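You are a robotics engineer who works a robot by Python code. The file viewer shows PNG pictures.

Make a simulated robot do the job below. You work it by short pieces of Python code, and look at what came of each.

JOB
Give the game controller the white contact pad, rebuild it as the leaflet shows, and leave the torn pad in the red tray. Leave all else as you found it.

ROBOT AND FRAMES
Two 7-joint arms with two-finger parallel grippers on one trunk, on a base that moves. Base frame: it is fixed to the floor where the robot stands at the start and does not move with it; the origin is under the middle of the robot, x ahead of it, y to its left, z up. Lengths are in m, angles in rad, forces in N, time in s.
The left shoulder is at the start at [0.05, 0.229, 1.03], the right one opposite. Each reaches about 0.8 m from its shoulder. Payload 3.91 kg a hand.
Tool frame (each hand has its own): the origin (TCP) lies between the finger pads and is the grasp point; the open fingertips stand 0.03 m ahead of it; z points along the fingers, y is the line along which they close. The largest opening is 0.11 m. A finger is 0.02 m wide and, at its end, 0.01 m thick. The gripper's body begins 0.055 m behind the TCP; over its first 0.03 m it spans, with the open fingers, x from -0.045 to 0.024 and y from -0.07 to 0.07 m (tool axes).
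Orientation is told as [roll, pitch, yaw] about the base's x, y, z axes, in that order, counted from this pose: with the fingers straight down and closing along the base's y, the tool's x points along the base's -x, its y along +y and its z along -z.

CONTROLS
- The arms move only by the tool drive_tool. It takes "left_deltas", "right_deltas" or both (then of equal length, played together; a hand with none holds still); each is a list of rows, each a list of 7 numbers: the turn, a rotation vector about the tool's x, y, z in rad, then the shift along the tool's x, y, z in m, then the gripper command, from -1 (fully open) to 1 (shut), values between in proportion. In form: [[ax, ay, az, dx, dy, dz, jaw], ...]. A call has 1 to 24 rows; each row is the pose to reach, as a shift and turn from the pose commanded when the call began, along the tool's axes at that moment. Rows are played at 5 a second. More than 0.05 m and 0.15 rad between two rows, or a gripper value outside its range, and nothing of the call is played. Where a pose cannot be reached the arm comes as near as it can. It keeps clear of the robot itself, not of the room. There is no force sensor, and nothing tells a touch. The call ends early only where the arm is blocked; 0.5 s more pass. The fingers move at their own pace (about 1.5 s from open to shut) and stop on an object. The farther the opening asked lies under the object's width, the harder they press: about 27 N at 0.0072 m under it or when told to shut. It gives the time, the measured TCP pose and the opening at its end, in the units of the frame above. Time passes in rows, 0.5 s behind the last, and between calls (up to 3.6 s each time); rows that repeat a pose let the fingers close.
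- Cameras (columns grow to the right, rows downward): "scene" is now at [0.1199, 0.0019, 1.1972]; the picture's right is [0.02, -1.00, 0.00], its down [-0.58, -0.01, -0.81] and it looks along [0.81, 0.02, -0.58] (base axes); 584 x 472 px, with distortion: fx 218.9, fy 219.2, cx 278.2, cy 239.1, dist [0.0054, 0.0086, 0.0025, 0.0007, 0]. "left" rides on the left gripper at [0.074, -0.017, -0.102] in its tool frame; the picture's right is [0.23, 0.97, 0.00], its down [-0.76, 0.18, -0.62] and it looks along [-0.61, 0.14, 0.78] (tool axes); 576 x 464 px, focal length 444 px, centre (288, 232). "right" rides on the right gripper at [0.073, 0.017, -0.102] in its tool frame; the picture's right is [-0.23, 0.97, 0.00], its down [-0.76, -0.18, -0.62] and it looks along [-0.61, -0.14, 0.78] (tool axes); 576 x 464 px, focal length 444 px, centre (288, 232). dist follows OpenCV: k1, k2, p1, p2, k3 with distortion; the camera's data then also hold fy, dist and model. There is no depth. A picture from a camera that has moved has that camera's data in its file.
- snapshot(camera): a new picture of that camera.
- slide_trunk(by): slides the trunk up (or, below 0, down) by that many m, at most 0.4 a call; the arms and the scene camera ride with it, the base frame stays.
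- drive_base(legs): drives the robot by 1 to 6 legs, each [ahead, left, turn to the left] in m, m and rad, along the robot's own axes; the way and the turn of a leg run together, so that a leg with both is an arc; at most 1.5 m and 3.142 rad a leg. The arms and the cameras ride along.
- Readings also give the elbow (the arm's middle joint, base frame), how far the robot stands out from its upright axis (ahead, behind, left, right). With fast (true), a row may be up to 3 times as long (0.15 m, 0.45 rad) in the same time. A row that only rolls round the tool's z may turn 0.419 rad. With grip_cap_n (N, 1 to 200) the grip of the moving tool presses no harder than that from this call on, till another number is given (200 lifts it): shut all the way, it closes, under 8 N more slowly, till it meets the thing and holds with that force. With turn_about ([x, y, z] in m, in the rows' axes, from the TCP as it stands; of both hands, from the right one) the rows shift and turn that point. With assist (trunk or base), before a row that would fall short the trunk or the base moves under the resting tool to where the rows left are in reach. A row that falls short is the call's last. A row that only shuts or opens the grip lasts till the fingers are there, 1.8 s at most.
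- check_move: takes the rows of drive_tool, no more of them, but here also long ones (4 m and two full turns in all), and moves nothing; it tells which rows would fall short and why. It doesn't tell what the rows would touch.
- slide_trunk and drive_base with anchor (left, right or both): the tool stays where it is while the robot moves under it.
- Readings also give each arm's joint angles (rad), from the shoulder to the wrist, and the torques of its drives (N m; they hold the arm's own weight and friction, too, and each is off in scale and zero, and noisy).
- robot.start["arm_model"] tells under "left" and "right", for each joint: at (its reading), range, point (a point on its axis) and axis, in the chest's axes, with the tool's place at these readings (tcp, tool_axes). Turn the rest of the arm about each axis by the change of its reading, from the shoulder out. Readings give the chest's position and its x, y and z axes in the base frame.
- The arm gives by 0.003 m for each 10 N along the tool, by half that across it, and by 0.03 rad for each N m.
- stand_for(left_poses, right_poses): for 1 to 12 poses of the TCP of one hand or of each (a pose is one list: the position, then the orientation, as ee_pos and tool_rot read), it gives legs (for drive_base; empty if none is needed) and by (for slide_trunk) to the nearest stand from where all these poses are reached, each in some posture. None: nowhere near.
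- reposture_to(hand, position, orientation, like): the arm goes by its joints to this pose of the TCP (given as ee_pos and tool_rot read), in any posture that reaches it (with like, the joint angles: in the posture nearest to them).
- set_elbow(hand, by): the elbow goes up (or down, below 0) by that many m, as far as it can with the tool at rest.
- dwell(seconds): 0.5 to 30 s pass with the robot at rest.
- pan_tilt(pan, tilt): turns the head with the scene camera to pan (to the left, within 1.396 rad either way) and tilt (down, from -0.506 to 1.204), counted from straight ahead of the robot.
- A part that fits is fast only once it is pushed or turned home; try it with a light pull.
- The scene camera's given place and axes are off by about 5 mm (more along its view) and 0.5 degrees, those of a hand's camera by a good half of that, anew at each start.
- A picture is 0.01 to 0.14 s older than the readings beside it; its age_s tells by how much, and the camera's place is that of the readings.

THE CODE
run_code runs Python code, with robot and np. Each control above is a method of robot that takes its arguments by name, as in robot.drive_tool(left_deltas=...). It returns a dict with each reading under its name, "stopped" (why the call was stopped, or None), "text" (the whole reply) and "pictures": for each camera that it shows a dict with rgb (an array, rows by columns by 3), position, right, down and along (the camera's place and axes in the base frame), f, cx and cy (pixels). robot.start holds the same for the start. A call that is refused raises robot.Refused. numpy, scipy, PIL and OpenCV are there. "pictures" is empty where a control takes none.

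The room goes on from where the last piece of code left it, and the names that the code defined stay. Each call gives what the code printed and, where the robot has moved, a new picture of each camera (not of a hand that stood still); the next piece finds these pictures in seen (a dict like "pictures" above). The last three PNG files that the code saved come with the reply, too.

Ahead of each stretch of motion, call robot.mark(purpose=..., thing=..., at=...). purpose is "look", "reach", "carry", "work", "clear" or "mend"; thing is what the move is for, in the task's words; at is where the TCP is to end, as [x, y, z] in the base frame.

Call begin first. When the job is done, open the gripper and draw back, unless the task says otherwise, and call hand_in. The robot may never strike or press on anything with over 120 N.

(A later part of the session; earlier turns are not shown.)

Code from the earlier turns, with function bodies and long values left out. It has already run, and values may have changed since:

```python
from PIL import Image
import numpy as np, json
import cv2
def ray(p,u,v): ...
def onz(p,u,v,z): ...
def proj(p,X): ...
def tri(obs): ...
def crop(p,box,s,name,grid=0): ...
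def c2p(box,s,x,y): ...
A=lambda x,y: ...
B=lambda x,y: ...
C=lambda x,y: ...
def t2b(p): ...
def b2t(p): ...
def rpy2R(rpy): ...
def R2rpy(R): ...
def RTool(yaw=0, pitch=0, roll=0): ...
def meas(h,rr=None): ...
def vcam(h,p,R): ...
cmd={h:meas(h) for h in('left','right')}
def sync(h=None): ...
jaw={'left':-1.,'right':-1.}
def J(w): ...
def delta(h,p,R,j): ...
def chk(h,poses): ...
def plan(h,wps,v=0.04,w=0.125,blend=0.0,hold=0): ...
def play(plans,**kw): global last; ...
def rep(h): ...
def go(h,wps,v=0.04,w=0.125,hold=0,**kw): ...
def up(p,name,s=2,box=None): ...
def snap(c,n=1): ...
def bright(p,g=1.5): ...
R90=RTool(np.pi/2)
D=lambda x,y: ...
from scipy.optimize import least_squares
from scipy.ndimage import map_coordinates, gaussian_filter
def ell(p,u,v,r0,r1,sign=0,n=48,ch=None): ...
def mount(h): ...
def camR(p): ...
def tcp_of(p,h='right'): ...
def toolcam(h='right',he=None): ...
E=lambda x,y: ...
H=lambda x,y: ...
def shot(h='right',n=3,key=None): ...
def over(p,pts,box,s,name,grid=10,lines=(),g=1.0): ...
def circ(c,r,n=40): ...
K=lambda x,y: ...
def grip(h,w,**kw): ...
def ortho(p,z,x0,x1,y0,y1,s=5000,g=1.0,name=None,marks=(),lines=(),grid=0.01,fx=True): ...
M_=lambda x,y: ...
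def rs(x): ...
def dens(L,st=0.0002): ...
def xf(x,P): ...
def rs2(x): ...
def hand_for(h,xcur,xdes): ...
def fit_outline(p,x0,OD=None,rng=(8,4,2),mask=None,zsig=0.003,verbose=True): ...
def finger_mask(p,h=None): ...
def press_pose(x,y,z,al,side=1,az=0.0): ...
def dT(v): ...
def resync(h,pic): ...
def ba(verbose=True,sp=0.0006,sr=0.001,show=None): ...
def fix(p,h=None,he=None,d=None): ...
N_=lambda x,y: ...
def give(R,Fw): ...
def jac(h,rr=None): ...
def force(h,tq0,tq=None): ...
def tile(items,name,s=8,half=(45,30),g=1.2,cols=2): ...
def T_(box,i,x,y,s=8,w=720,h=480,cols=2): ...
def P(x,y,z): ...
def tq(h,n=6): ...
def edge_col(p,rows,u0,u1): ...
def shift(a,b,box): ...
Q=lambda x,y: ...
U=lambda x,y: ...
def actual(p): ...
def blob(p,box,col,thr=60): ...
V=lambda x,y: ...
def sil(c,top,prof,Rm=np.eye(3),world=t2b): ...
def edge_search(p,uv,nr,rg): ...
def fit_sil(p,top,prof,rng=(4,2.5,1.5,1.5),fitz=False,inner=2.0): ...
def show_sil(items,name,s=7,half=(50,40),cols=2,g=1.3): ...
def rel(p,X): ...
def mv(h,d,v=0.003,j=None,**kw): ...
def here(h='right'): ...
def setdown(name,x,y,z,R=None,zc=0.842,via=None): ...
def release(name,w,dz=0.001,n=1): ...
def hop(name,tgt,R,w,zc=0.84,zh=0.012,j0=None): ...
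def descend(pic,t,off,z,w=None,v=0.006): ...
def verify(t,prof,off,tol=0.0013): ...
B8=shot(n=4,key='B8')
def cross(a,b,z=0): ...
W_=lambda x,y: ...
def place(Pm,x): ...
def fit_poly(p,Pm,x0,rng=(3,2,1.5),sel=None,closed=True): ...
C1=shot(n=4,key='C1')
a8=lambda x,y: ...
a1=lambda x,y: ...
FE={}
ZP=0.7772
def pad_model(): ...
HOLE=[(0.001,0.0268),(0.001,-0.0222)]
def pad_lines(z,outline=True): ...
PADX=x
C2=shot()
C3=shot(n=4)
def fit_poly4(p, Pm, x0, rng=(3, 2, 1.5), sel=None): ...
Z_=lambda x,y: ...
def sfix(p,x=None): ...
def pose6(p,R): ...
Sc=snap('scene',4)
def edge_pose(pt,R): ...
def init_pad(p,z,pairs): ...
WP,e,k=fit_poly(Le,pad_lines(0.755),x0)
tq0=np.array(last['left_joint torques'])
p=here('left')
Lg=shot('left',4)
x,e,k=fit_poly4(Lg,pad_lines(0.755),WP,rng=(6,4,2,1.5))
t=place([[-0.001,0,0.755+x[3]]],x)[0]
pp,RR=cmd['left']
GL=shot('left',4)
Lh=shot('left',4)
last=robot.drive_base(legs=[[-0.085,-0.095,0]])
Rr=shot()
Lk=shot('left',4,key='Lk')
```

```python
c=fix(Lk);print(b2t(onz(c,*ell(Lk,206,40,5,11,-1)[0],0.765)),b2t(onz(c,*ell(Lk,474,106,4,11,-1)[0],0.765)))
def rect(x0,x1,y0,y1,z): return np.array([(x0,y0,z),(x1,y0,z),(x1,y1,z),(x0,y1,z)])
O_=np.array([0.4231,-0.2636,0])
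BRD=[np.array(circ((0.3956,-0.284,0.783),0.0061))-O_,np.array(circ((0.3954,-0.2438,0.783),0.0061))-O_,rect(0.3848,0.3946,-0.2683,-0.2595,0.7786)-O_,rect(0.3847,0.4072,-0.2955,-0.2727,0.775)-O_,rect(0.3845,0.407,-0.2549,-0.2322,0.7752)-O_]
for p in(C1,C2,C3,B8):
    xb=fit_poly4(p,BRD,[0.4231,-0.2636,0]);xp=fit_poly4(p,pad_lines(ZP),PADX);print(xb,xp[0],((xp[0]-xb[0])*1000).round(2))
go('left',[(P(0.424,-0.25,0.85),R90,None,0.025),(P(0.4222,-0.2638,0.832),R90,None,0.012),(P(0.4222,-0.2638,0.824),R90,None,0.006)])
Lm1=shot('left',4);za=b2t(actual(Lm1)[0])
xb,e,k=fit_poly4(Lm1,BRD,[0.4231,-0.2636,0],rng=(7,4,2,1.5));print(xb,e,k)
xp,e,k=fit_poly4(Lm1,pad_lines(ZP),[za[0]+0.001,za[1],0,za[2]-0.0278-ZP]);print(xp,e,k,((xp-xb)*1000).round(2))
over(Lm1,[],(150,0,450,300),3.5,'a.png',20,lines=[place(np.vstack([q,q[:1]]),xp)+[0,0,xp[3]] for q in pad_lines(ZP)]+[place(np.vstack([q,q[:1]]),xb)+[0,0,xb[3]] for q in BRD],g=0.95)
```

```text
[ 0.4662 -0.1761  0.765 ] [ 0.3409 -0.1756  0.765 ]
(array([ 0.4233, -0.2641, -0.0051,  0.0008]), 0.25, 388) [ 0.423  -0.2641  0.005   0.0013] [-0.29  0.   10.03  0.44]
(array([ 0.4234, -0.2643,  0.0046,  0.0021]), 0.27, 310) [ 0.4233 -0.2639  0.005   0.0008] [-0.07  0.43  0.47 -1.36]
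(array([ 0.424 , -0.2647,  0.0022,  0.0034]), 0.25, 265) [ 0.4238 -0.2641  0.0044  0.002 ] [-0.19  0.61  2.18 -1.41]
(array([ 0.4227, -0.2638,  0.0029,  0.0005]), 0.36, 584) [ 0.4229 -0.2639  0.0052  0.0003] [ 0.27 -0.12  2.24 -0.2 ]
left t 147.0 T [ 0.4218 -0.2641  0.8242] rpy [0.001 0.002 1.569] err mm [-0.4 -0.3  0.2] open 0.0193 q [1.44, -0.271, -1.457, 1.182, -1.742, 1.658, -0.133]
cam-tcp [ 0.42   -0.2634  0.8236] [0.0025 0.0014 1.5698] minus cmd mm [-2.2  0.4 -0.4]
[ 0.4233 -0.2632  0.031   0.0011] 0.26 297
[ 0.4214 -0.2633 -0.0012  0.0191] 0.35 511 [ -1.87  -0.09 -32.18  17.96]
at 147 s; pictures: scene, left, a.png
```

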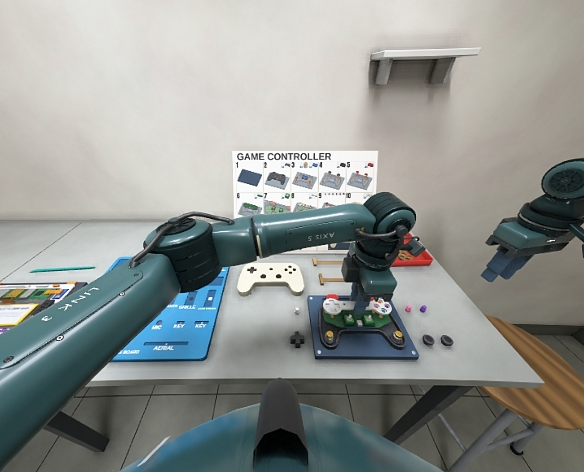

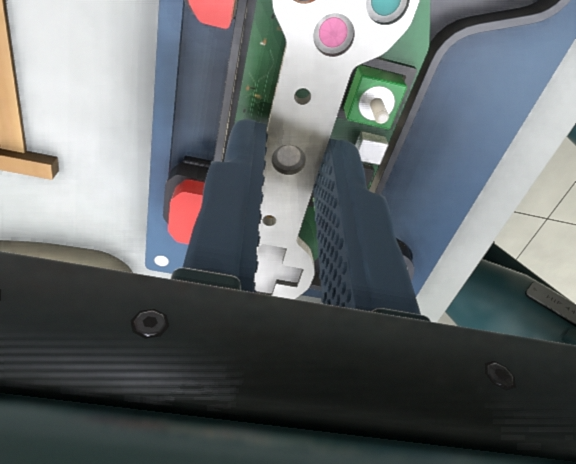

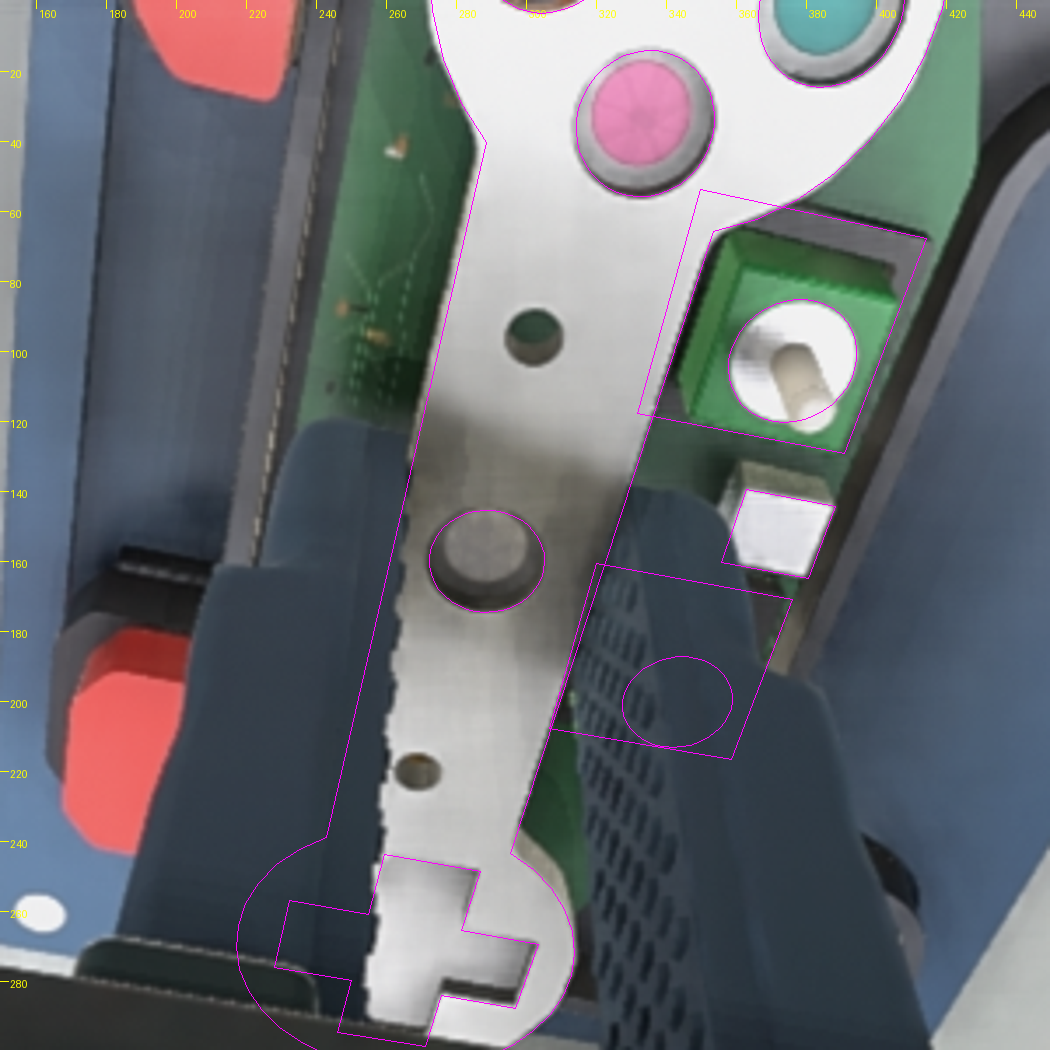

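```python
ortho(C1,0.7723,0.37,0.47,-0.33,-0.20,s=5400,name='t1.jpg',grid=0.01,g=1.3);ortho(Lm1,0.7735,0.37,0.47,-0.33,-0.20,s=5400,name='t2.jpg',grid=0.01,g=1.3)
a=np.hstack([np.array(Image.open('t1.jpg')),np.array(Image.open('t2.jpg'))]);Image.fromarray(a).save('a.png')
def edgeX(p,z,x0,x1,ys,sign):
    a=ortho(p,z,x0,x1,ys[0],ys[1],s=10000).astype(float).sum(2);g=sign*np.gradient(gaussian_filter(a,(1.5,6)),axis=0)
    X=x1-g.argmax(0)/10000;Y=ys[1]-np.arange(a.shape[1])/10000
    s=least_squares(lambda q:q[0]-q[1]*(Y+0.2636)-X,[np.median(X),0],loss='cauchy',f_scale=0.0001);return s.x.round(4),np.median(np.abs(s.fun)).round(5)
for p,dz in((C1,0),(C2,0),(C3,0.001),(Lm1,0.0012)):
    print('rim inner',edgeX(p,0.7705+dz,0.4425,0.447,(-0.305,-0.25),-1),'front rim',edgeX(p,0.7705+dz,0.373,0.3795,(-0.297,-0.25),-1))
```

```text
rim inner (array([0.4449, 0.0032]), np.float64(3e-05)) front rim (array([0.377 , 0.0014]), np.float64(5e-05))
rim inner (array([0.4452, 0.0024]), np.float64(6e-05)) front rim (array([0.3772, 0.0034]), np.float64(2e-05))
rim inner (array([0.4457, 0.0032]), np.float64(0.0001)) front rim (array([0.3778, 0.0021]), np.float64(3e-05))
rim inner (array([0.4438, 0.0038]), np.float64(6e-05)) front rim (array([0.377 , 0.0012]), np.float64(2e-05))
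at 147 s; pictures: a.png
```

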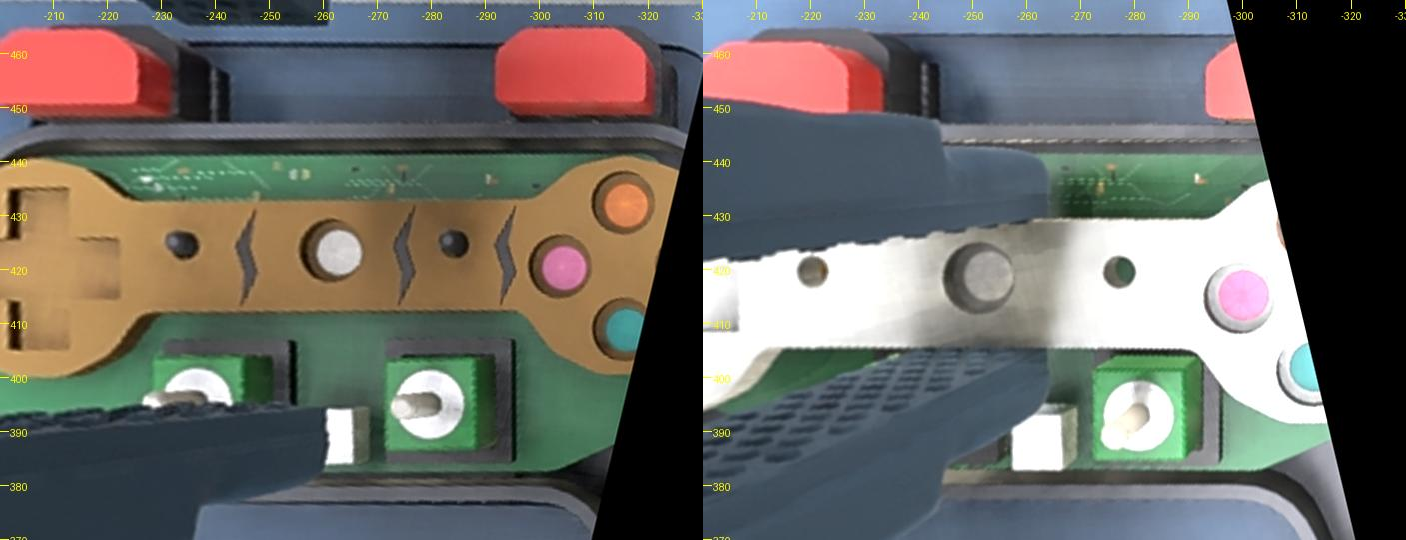

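```python
def fit_gen(p,Pm,x0,free,rng=(3,2,1.5)):
    c=fix(p);x=np.array(x0,float);fm=cv2.erode(finger_mask(p).astype(np.uint8),np.ones((5,5),np.uint8))>0;free=list(free)
    D_=np.vstack([dens(q,0.0004) for q in Pm])
    def full(y): z=x.copy();z[free]=y;return z
    f=lambda y,Q:proj(c,t2b(place(Q,y)+[0,0,y[3]]))
    for rg in rng:
        uv=f(x,D_);tg=np.gradient(uv,axis=0);ln=np.linalg.norm(tg,axis=1);tg/=ln[:,None]+1e-9;nr=np.c_[-tg[:,1],tg[:,0]]
        ok=(uv[:,0]>3)&(uv[:,0]<572)&(uv[:,1]>3)&(uv[:,1]<340)&(ln<3*np.median(ln));ok[ok]&=~fm[uv[ok,1].astype(int),uv[ok,0].astype(int)]
        d,g=edge_search(p,uv[ok],nr[ok],rg);w=np.minimum(g/np.median(g),1.3);tgt=uv[ok]+d[:,None]*nr[ok]
        s=least_squares(lambda y:((f(full(y),D_[ok])-tgt)*nr[ok]).sum(1)*w,x[free],x_scale=np.array([.001,.001,.02,.001])[free],loss='cauchy',f_scale=0.5);x=full(s.x)
    return x,round(float(np.median(np.abs(s.fun))),2),int(ok.sum())
cl=lambda q:np.vstack([q,q[:1]])
BV=[BRD[0],cl(BRD[2]),np.array([(0.4,-0.2955,0.775),(0.3847,-0.2955,0.775),(0.3847,-0.2727,0.775)])-O_]
for p in(C1,C2,C3): print(fit_gen(p,BV,[0.4231,-0.2636,0,0.001],[0,1]))
xb,e,k=fit_gen(Lm1,BV,[0.4236,-0.264,0,0.001],[0,1]);print(xb,e)
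d=np.array([xb[0]-xp[0]-0.0001,xb[1]-xp[1]+0.0002]);print(d)
RLp=RTool(np.pi/2+0.005);p=here('left')
go('left',[(P(p[0]+d[0],p[1]+d[1],0.820),RLp,None,0.003),(P(p[0]+d[0],p[1]+d[1],0.8152),RLp,None,0.003)])
Lm2=shot('left',5);za=b2t(actual(Lm2)[0])
xb,e,k=fit_gen(Lm2,BV,[0.4236,-0.264,0,0.001],[0,1]);print(xb,e,k)
xp,e,k=fit_poly4(Lm2,pad_lines(ZP),[za[0]+0.001,za[1],0,za[2]-0.0278-ZP]);print(xp,e,k,((xp-xb)*1000).round(2))
tile([(Lm2,(302,96)),(Lm2,(269,220))],'a.png',20,(18,14),1.3)
```

```text
(array([ 0.4232, -0.264 ,  0.    ,  0.001 ]), 0.17, 215)
(array([ 0.4234, -0.264 ,  0.    ,  0.001 ]), 0.28, 255)
(array([ 0.4239, -0.2637,  0.    ,  0.001 ]), 0.24, 238)
[ 0.4238 -0.264   0.      0.001 ] 0.36
[ 0.0023 -0.0005]
left t 148.4 T [ 0.4241 -0.2647  0.8157] rpy [0.002 0.002 1.578] err mm [-0.4 -0.3  0.5] open 0.0193 q [1.428, -0.274, -1.47, 1.164, -1.751, 1.642, -0.136]
cam-tcp [ 0.4239 -0.2658  0.8156] [0.004  0.0017 1.5775] minus cmd mm [-0.6 -1.4  0.4]
[ 0.4239 -0.2648  0.      0.001 ] 0.35 229
[ 0.4244 -0.2647  0.0069  0.0108] 0.34 511 [0.51 0.06 6.91 9.8 ]
(284, 82, 320, 110)
(251, 206, 287, 234)
at 148 s; pictures: scene, left, a.png
```

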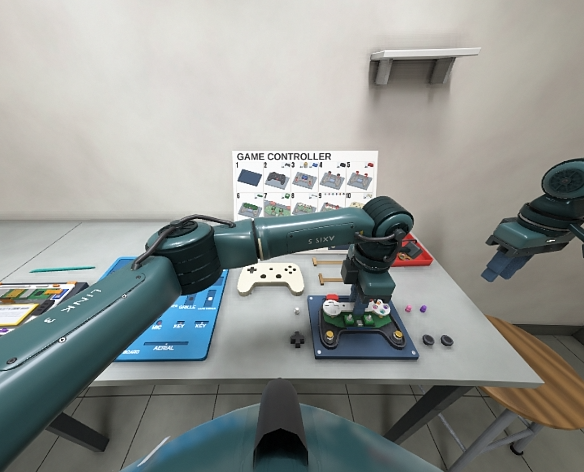

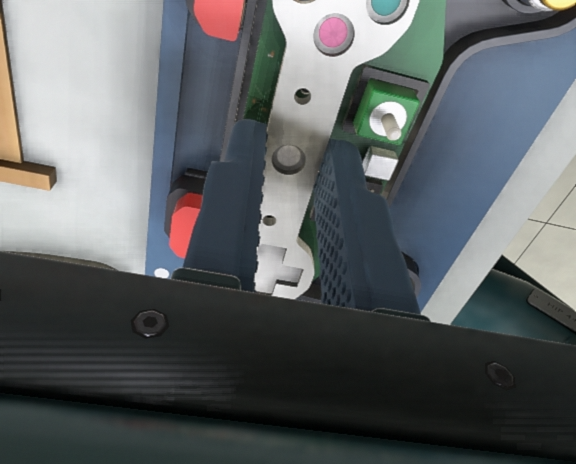

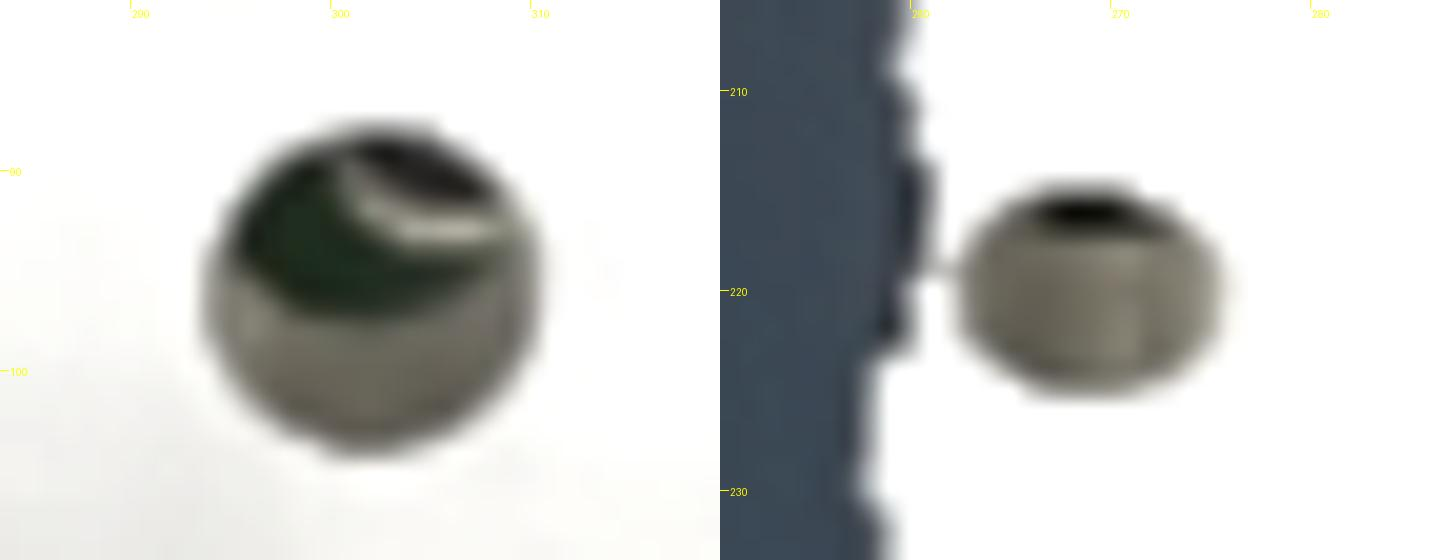

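```python
xr=np.array([0.4235,-0.2639,0,0.001])
def pinpos(xb,n): return FE[n]+[xb[0]-xr[0]+0.0003,xb[1]-xr[1],0.001]
L=[]
for n in('pinR','pinL'):
    q=pinpos(xb,n);print(n,q,place([[*HOLE[1 if n=='pinR' else 0],0]],xp))
    L+=[circ(q,0.001),circ(q-[0,0,0.003],0.002),circ(q-[0,0,0.0077],0.0025)]
for hq in HOLE: L+=[place(circ((*hq,ZP+xp[3]),0.0026),xp),place(circ((*hq,ZP+xp[3]-0.005),0.0026),xp)]
over(Lm2,[],(282,62,322,110),18,'a.png',5,lines=L,g=1.3)
over(Lm1,[],(282,62,322,110),18,'b.png',5,g=1.3)
crop(Sc,(375,330,470,385),12,'c.png',10)
```

```text
pinR [ 0.4254 -0.2868  0.781 ] [[ 0.4256 -0.2869  0.    ]]
pinL [ 0.4256 -0.2382  0.7806] [[ 0.4252 -0.2379  0.    ]]
at 148 s; pictures: a.png, b.png, c.png
```

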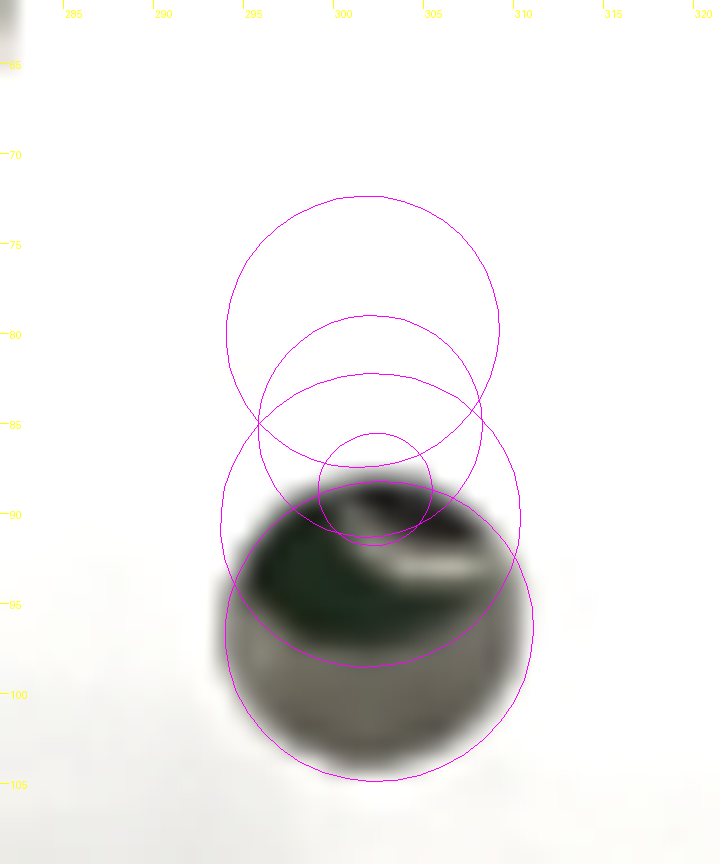

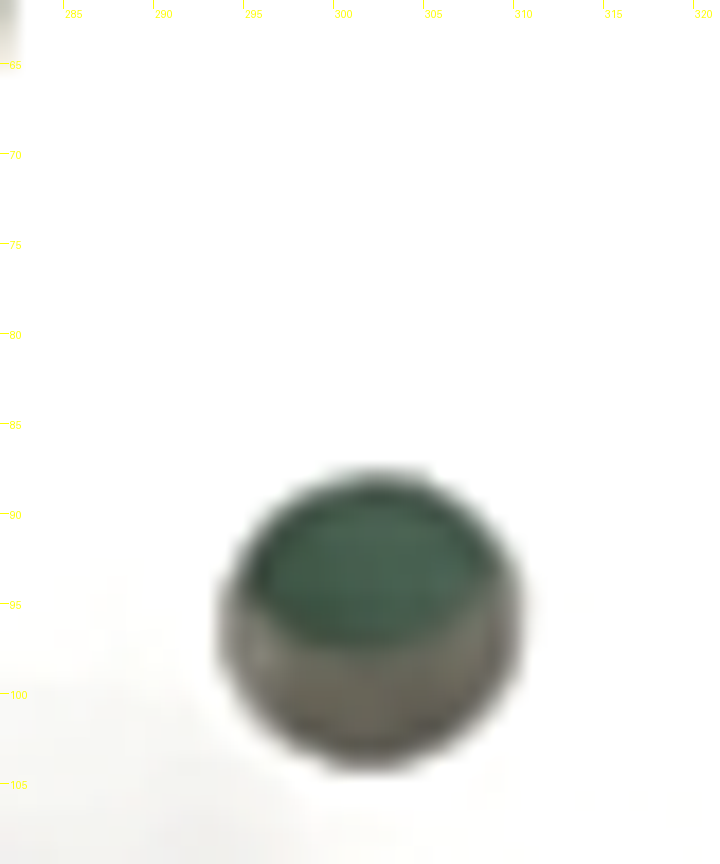

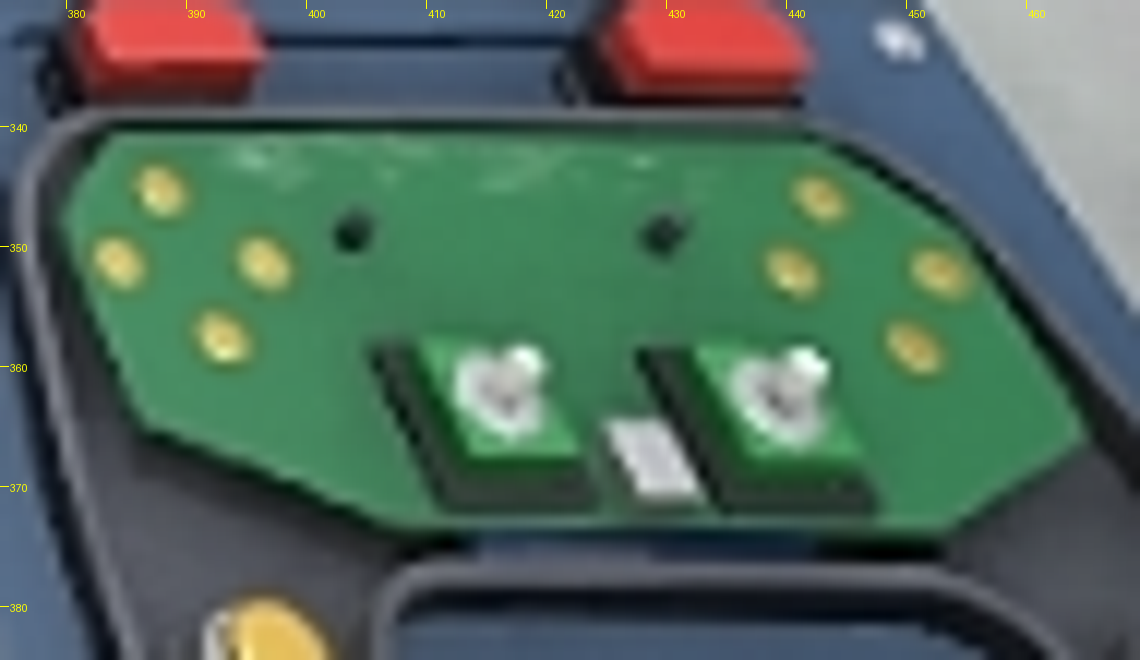

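```python
tq0=np.array(last['left_joint torques'])
mv('left',(-0.0012,0.0009,-0.002),0.002)
print(force('left',tq0))
Lm3=shot('left',5);za=b2t(actual(Lm3)[0])
xb,e,k=fit_gen(Lm3,BV,[0.4236,-0.264,0,0.0],[0,1]);print(xb,e,k)
xp,e,k=fit_poly4(Lm3,pad_lines(ZP),[za[0]+0.001,za[1],0,za[2]-0.0278-ZP]);print(xp,e,k,((xp-xb)*1000).round(2),shift(Lm2,Lm3,(362,100,410,146)))
tile([(Lm3,(302,96)),(Lm3,(269,220))],'a.png',20,(18,14),1.6)
```

```text
left t 149.3 T [ 0.424  -0.2648  0.8148] rpy [0.002 0.002 1.578] err mm [ 0.7 -1.3  1.6] open 0.0193 q [1.424, -0.271, -1.473, 1.175, -1.752, 1.641, -0.131]
[-0.4  0.1 -0.3]
cam-tcp [ 0.4238 -0.2636  0.8142] [0.0027 0.0017 1.5759] minus cmd mm [ 0.5 -0.2  1. ]
[ 0.4244 -0.2636  0.      0.    ] 0.36 227
[ 0.4244 -0.2637  0.005   0.0097] 0.33 511 [-0.01 -0.17  5.    9.65] (array([-1.56,  0.01], dtype=float32), 0.994)
(284, 82, 320, 110)
(251, 206, 287, 234)
at 149 s; pictures: scene, a.png
```

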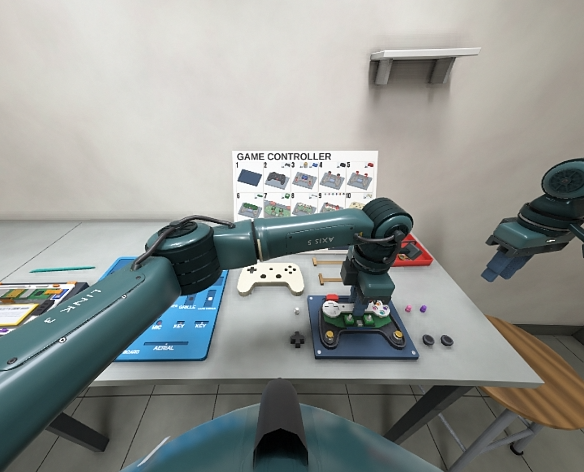

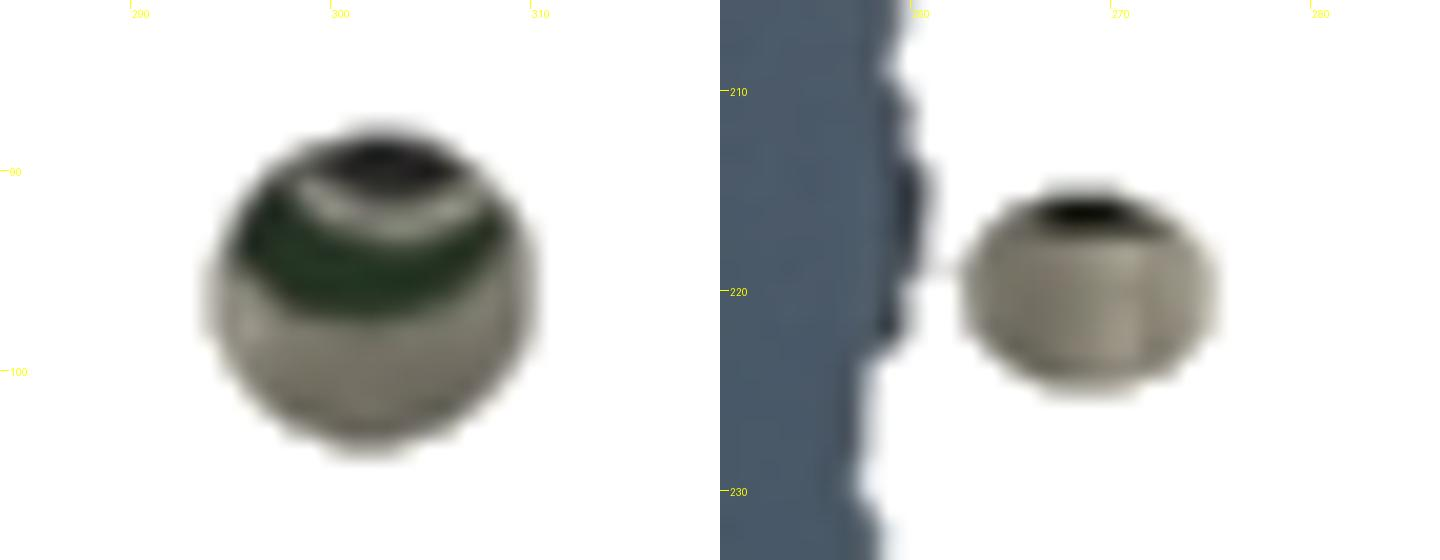

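```python
robot.mark(purpose="work",thing="push the white contact pad onto its pins",at=P(0.4235,-0.2635,0.806).tolist())
mv('left',(-0.0002,0.0003,-0.0075),0.0015)
print(force('left',tq0))
Lm4=shot('left',5);za=b2t(actual(Lm4)[0])
xb,e,k=fit_gen(Lm4,BV,[0.4236,-0.264,0,0.0],[0,1]);print(xb,e,k)
xp,e,k=fit_poly4(Lm4,pad_lines(ZP),[za[0]+0.001,za[1],0,za[2]-0.0278-ZP]);print(xp,e,k,((xp-xb)*1000).round(2),shift(GL,Lm4,(310,12,360,60)),shift(GL,Lm4,(262,245,300,290)))
crop(bright(Lm4,1.1),(230,40,410,260),5,'a.png',10)
```

```text
left t 150.9 T [ 0.4235 -0.2629  0.807 ] rpy [0.003 0.002 1.578] err mm [0.4 0.2 1.3] open 0.0193 q [1.414, -0.271, -1.484, 1.169, -1.759, 1.63, -0.133]
[-0.3 -0.2 -1.9]
cam-tcp [ 0.4226 -0.2642  0.8082] [0.0032 0.001  1.5774] minus cmd mm [-0.5 -1.   2.5]
[ 0.4233 -0.2631  0.      0.    ] 0.43 204
[ 0.4236 -0.2631  0.0067  0.0027] 0.3 513 [0.24 0.05 6.68 2.69] (array([-0.29, -0.11], dtype=float32), 0.937) (array([-0.14, -0.23], dtype=float32), 0.941)
at 151 s; pictures: scene, left, a.png
```

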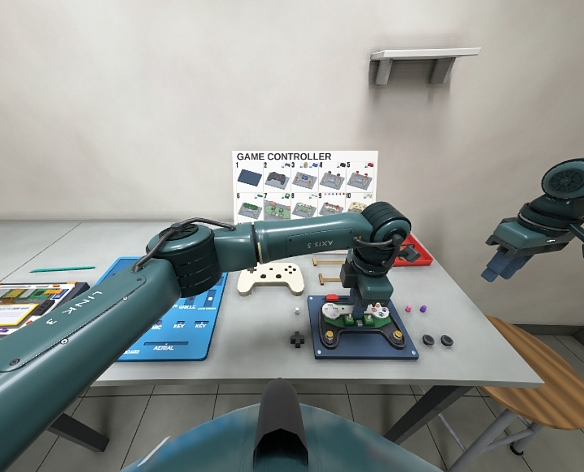

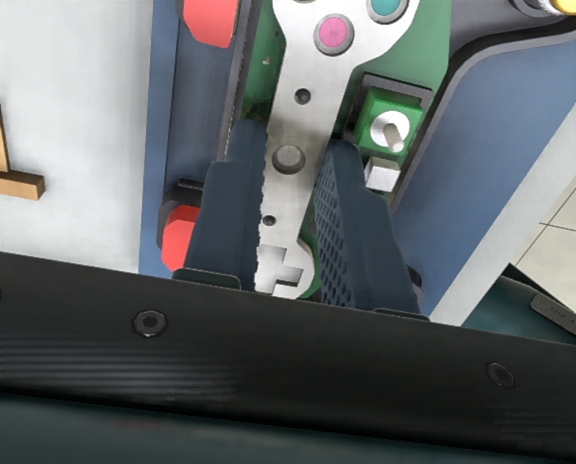

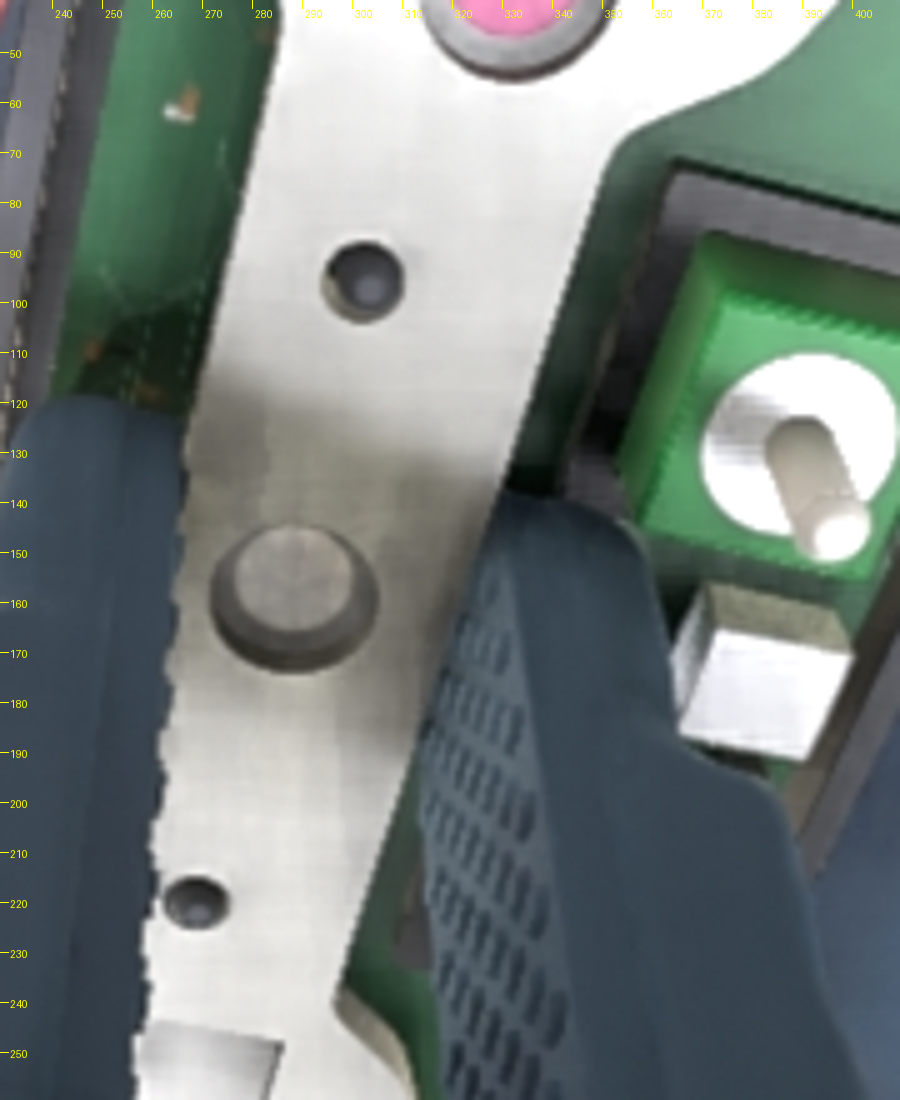

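```python
mv('left',(0,0,-0.003),0.0015)
print(force('left',tq0))
Lm5=shot('left',5);print(shift(Lm4,Lm5,(366,108,412,155)),shift(GL,Lm5,(310,12,360,60)))
crop(bright(Lm5,1.1),(230,40,410,260),5,'a.png',10)
```

```text
left t 151.8 T [ 0.4236 -0.2629  0.8068] rpy [0.003 0.001 1.578] err mm [0.5 0.2 4.1] open 0.0193 q [1.412, -0.272, -1.484, 1.166, -1.758, 1.63, -0.136]
[-0.9 -0.5 -6.5]
cam-tcp [ 0.4227 -0.2642  0.8079] [0.0046 0.0006 1.5775] minus cmd mm [-0.4 -1.   5.2]
(array([0.21, 0.4 ], dtype=float32), 0.994) (array([-0.29, -0.12], dtype=float32), 0.938)
at 152 s; pictures: scene, a.png
```

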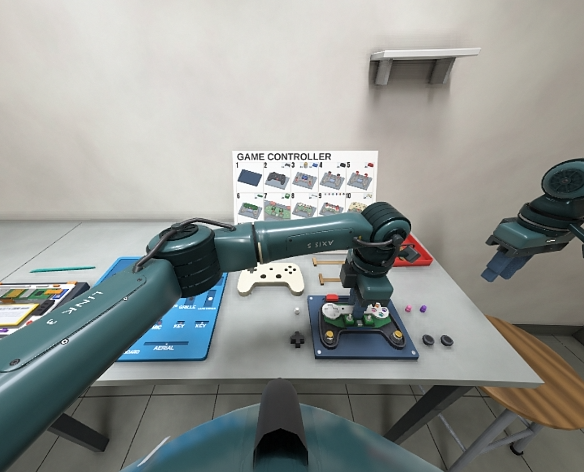

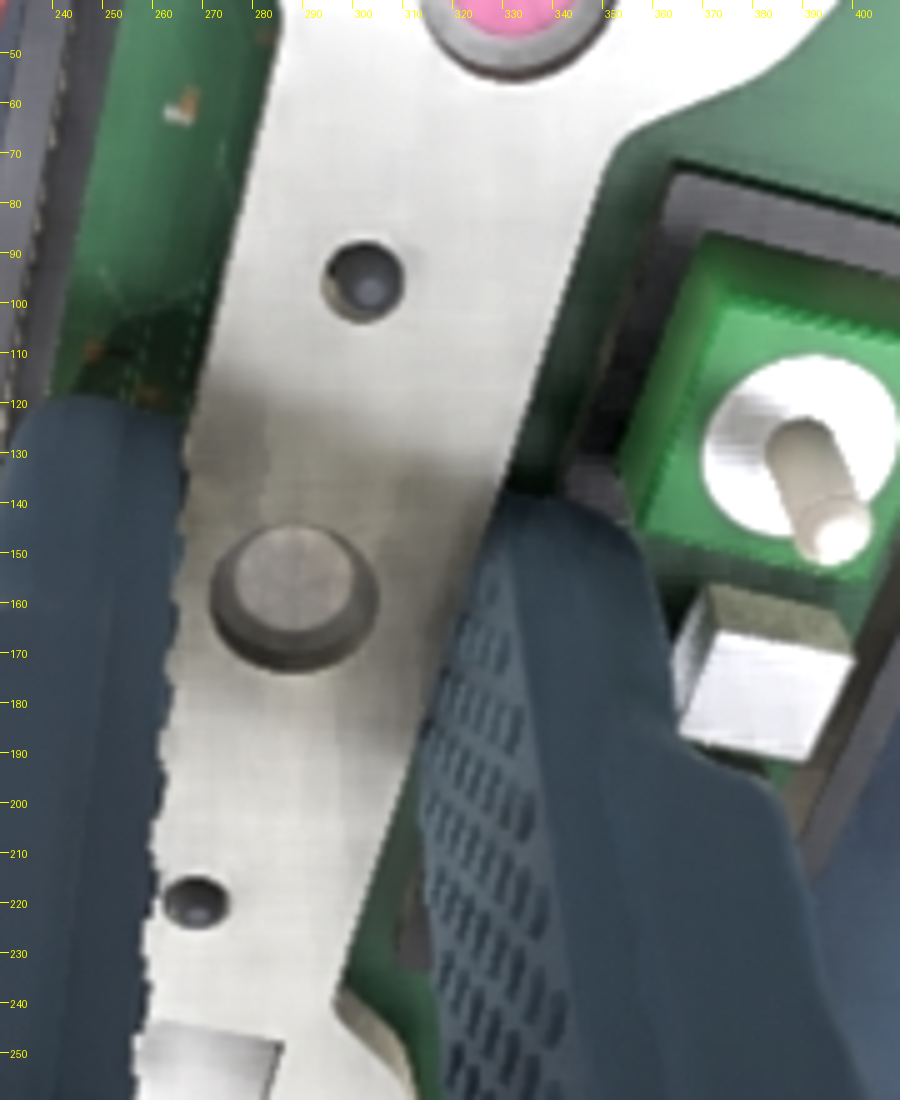

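```python
import inspect
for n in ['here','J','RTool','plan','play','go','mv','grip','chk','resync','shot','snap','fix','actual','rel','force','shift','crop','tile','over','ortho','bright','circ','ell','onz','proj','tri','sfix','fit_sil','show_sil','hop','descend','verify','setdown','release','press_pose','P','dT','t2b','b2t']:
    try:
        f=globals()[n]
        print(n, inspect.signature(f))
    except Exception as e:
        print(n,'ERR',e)
print({h:(b2t(cmd[h][0]) if isinstance(cmd[h],(tuple,list)) else cmd[h]) for h in cmd}, jaw)
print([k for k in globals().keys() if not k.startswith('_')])
```

```text
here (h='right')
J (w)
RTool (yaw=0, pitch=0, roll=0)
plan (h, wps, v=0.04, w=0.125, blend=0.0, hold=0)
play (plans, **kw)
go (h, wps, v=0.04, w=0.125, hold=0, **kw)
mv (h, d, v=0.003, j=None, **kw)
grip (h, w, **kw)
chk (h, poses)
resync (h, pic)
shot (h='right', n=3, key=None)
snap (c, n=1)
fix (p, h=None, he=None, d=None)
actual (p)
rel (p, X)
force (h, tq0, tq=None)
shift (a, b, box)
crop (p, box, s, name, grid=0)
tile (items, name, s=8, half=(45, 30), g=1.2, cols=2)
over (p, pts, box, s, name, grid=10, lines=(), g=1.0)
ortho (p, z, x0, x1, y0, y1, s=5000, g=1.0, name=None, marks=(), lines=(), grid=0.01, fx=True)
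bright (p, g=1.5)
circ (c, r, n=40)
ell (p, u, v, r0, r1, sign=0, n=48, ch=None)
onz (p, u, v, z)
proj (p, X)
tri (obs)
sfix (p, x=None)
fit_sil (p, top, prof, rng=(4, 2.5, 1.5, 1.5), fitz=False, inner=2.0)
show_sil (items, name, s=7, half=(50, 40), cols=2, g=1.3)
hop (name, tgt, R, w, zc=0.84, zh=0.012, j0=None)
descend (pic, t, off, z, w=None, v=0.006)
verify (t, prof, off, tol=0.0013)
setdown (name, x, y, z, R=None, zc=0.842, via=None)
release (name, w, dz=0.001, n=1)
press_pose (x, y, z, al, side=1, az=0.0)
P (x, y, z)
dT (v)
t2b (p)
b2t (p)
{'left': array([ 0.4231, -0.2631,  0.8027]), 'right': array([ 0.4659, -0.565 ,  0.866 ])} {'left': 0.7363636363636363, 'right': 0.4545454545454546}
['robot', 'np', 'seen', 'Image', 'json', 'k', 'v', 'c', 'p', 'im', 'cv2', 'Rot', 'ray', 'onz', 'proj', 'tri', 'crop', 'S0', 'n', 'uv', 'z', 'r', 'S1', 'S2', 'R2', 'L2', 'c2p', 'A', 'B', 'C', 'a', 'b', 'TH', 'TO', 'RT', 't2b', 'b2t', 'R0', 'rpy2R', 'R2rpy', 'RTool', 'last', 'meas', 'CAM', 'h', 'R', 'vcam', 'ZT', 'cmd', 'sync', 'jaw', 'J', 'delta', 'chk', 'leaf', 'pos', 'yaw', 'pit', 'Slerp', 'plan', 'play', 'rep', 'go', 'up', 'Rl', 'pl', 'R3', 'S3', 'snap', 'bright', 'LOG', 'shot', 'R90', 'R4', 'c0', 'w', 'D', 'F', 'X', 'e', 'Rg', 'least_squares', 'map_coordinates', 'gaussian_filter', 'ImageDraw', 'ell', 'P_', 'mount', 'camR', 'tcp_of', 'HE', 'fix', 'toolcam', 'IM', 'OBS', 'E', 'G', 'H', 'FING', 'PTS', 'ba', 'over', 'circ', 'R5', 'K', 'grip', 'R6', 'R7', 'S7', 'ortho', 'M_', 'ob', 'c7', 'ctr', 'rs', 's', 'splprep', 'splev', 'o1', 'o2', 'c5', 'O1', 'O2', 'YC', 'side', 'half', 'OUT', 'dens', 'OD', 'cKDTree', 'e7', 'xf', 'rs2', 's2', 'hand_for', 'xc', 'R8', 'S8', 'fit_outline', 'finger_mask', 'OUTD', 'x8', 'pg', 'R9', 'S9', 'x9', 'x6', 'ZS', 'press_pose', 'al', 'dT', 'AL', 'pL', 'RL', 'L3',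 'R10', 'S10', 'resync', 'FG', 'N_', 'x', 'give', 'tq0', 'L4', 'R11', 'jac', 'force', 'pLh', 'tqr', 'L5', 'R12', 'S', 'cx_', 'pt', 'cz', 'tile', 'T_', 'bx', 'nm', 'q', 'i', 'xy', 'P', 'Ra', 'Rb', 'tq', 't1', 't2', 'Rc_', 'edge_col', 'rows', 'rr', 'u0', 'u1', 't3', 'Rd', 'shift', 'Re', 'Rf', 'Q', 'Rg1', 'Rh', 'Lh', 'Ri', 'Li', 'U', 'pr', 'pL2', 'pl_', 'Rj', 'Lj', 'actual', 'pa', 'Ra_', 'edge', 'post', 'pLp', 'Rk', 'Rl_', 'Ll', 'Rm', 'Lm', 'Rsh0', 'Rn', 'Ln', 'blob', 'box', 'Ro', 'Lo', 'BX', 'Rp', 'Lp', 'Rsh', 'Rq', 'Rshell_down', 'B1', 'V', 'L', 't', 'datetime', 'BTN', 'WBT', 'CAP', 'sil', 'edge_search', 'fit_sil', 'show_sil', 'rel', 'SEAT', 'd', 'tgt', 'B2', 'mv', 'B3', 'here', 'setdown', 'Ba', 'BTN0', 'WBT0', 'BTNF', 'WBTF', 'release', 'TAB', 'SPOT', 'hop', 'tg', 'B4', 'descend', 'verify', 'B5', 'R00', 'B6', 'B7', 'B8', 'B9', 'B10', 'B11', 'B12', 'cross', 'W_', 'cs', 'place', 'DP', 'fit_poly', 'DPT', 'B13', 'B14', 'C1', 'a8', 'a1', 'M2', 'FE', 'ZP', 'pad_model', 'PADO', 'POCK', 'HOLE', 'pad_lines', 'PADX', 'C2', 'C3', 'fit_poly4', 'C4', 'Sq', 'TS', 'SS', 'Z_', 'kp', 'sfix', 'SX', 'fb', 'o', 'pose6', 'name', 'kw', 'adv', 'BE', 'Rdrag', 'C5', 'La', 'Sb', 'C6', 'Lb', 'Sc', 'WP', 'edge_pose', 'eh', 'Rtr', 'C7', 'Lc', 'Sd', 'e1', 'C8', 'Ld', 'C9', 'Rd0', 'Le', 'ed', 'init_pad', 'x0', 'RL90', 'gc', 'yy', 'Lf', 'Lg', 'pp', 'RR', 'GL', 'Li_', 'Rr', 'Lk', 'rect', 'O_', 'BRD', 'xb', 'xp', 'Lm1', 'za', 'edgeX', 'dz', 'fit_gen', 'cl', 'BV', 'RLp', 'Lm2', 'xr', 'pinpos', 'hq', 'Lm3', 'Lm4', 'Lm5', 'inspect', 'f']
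at 152 s; pictures: none, as the robot has not moved
```

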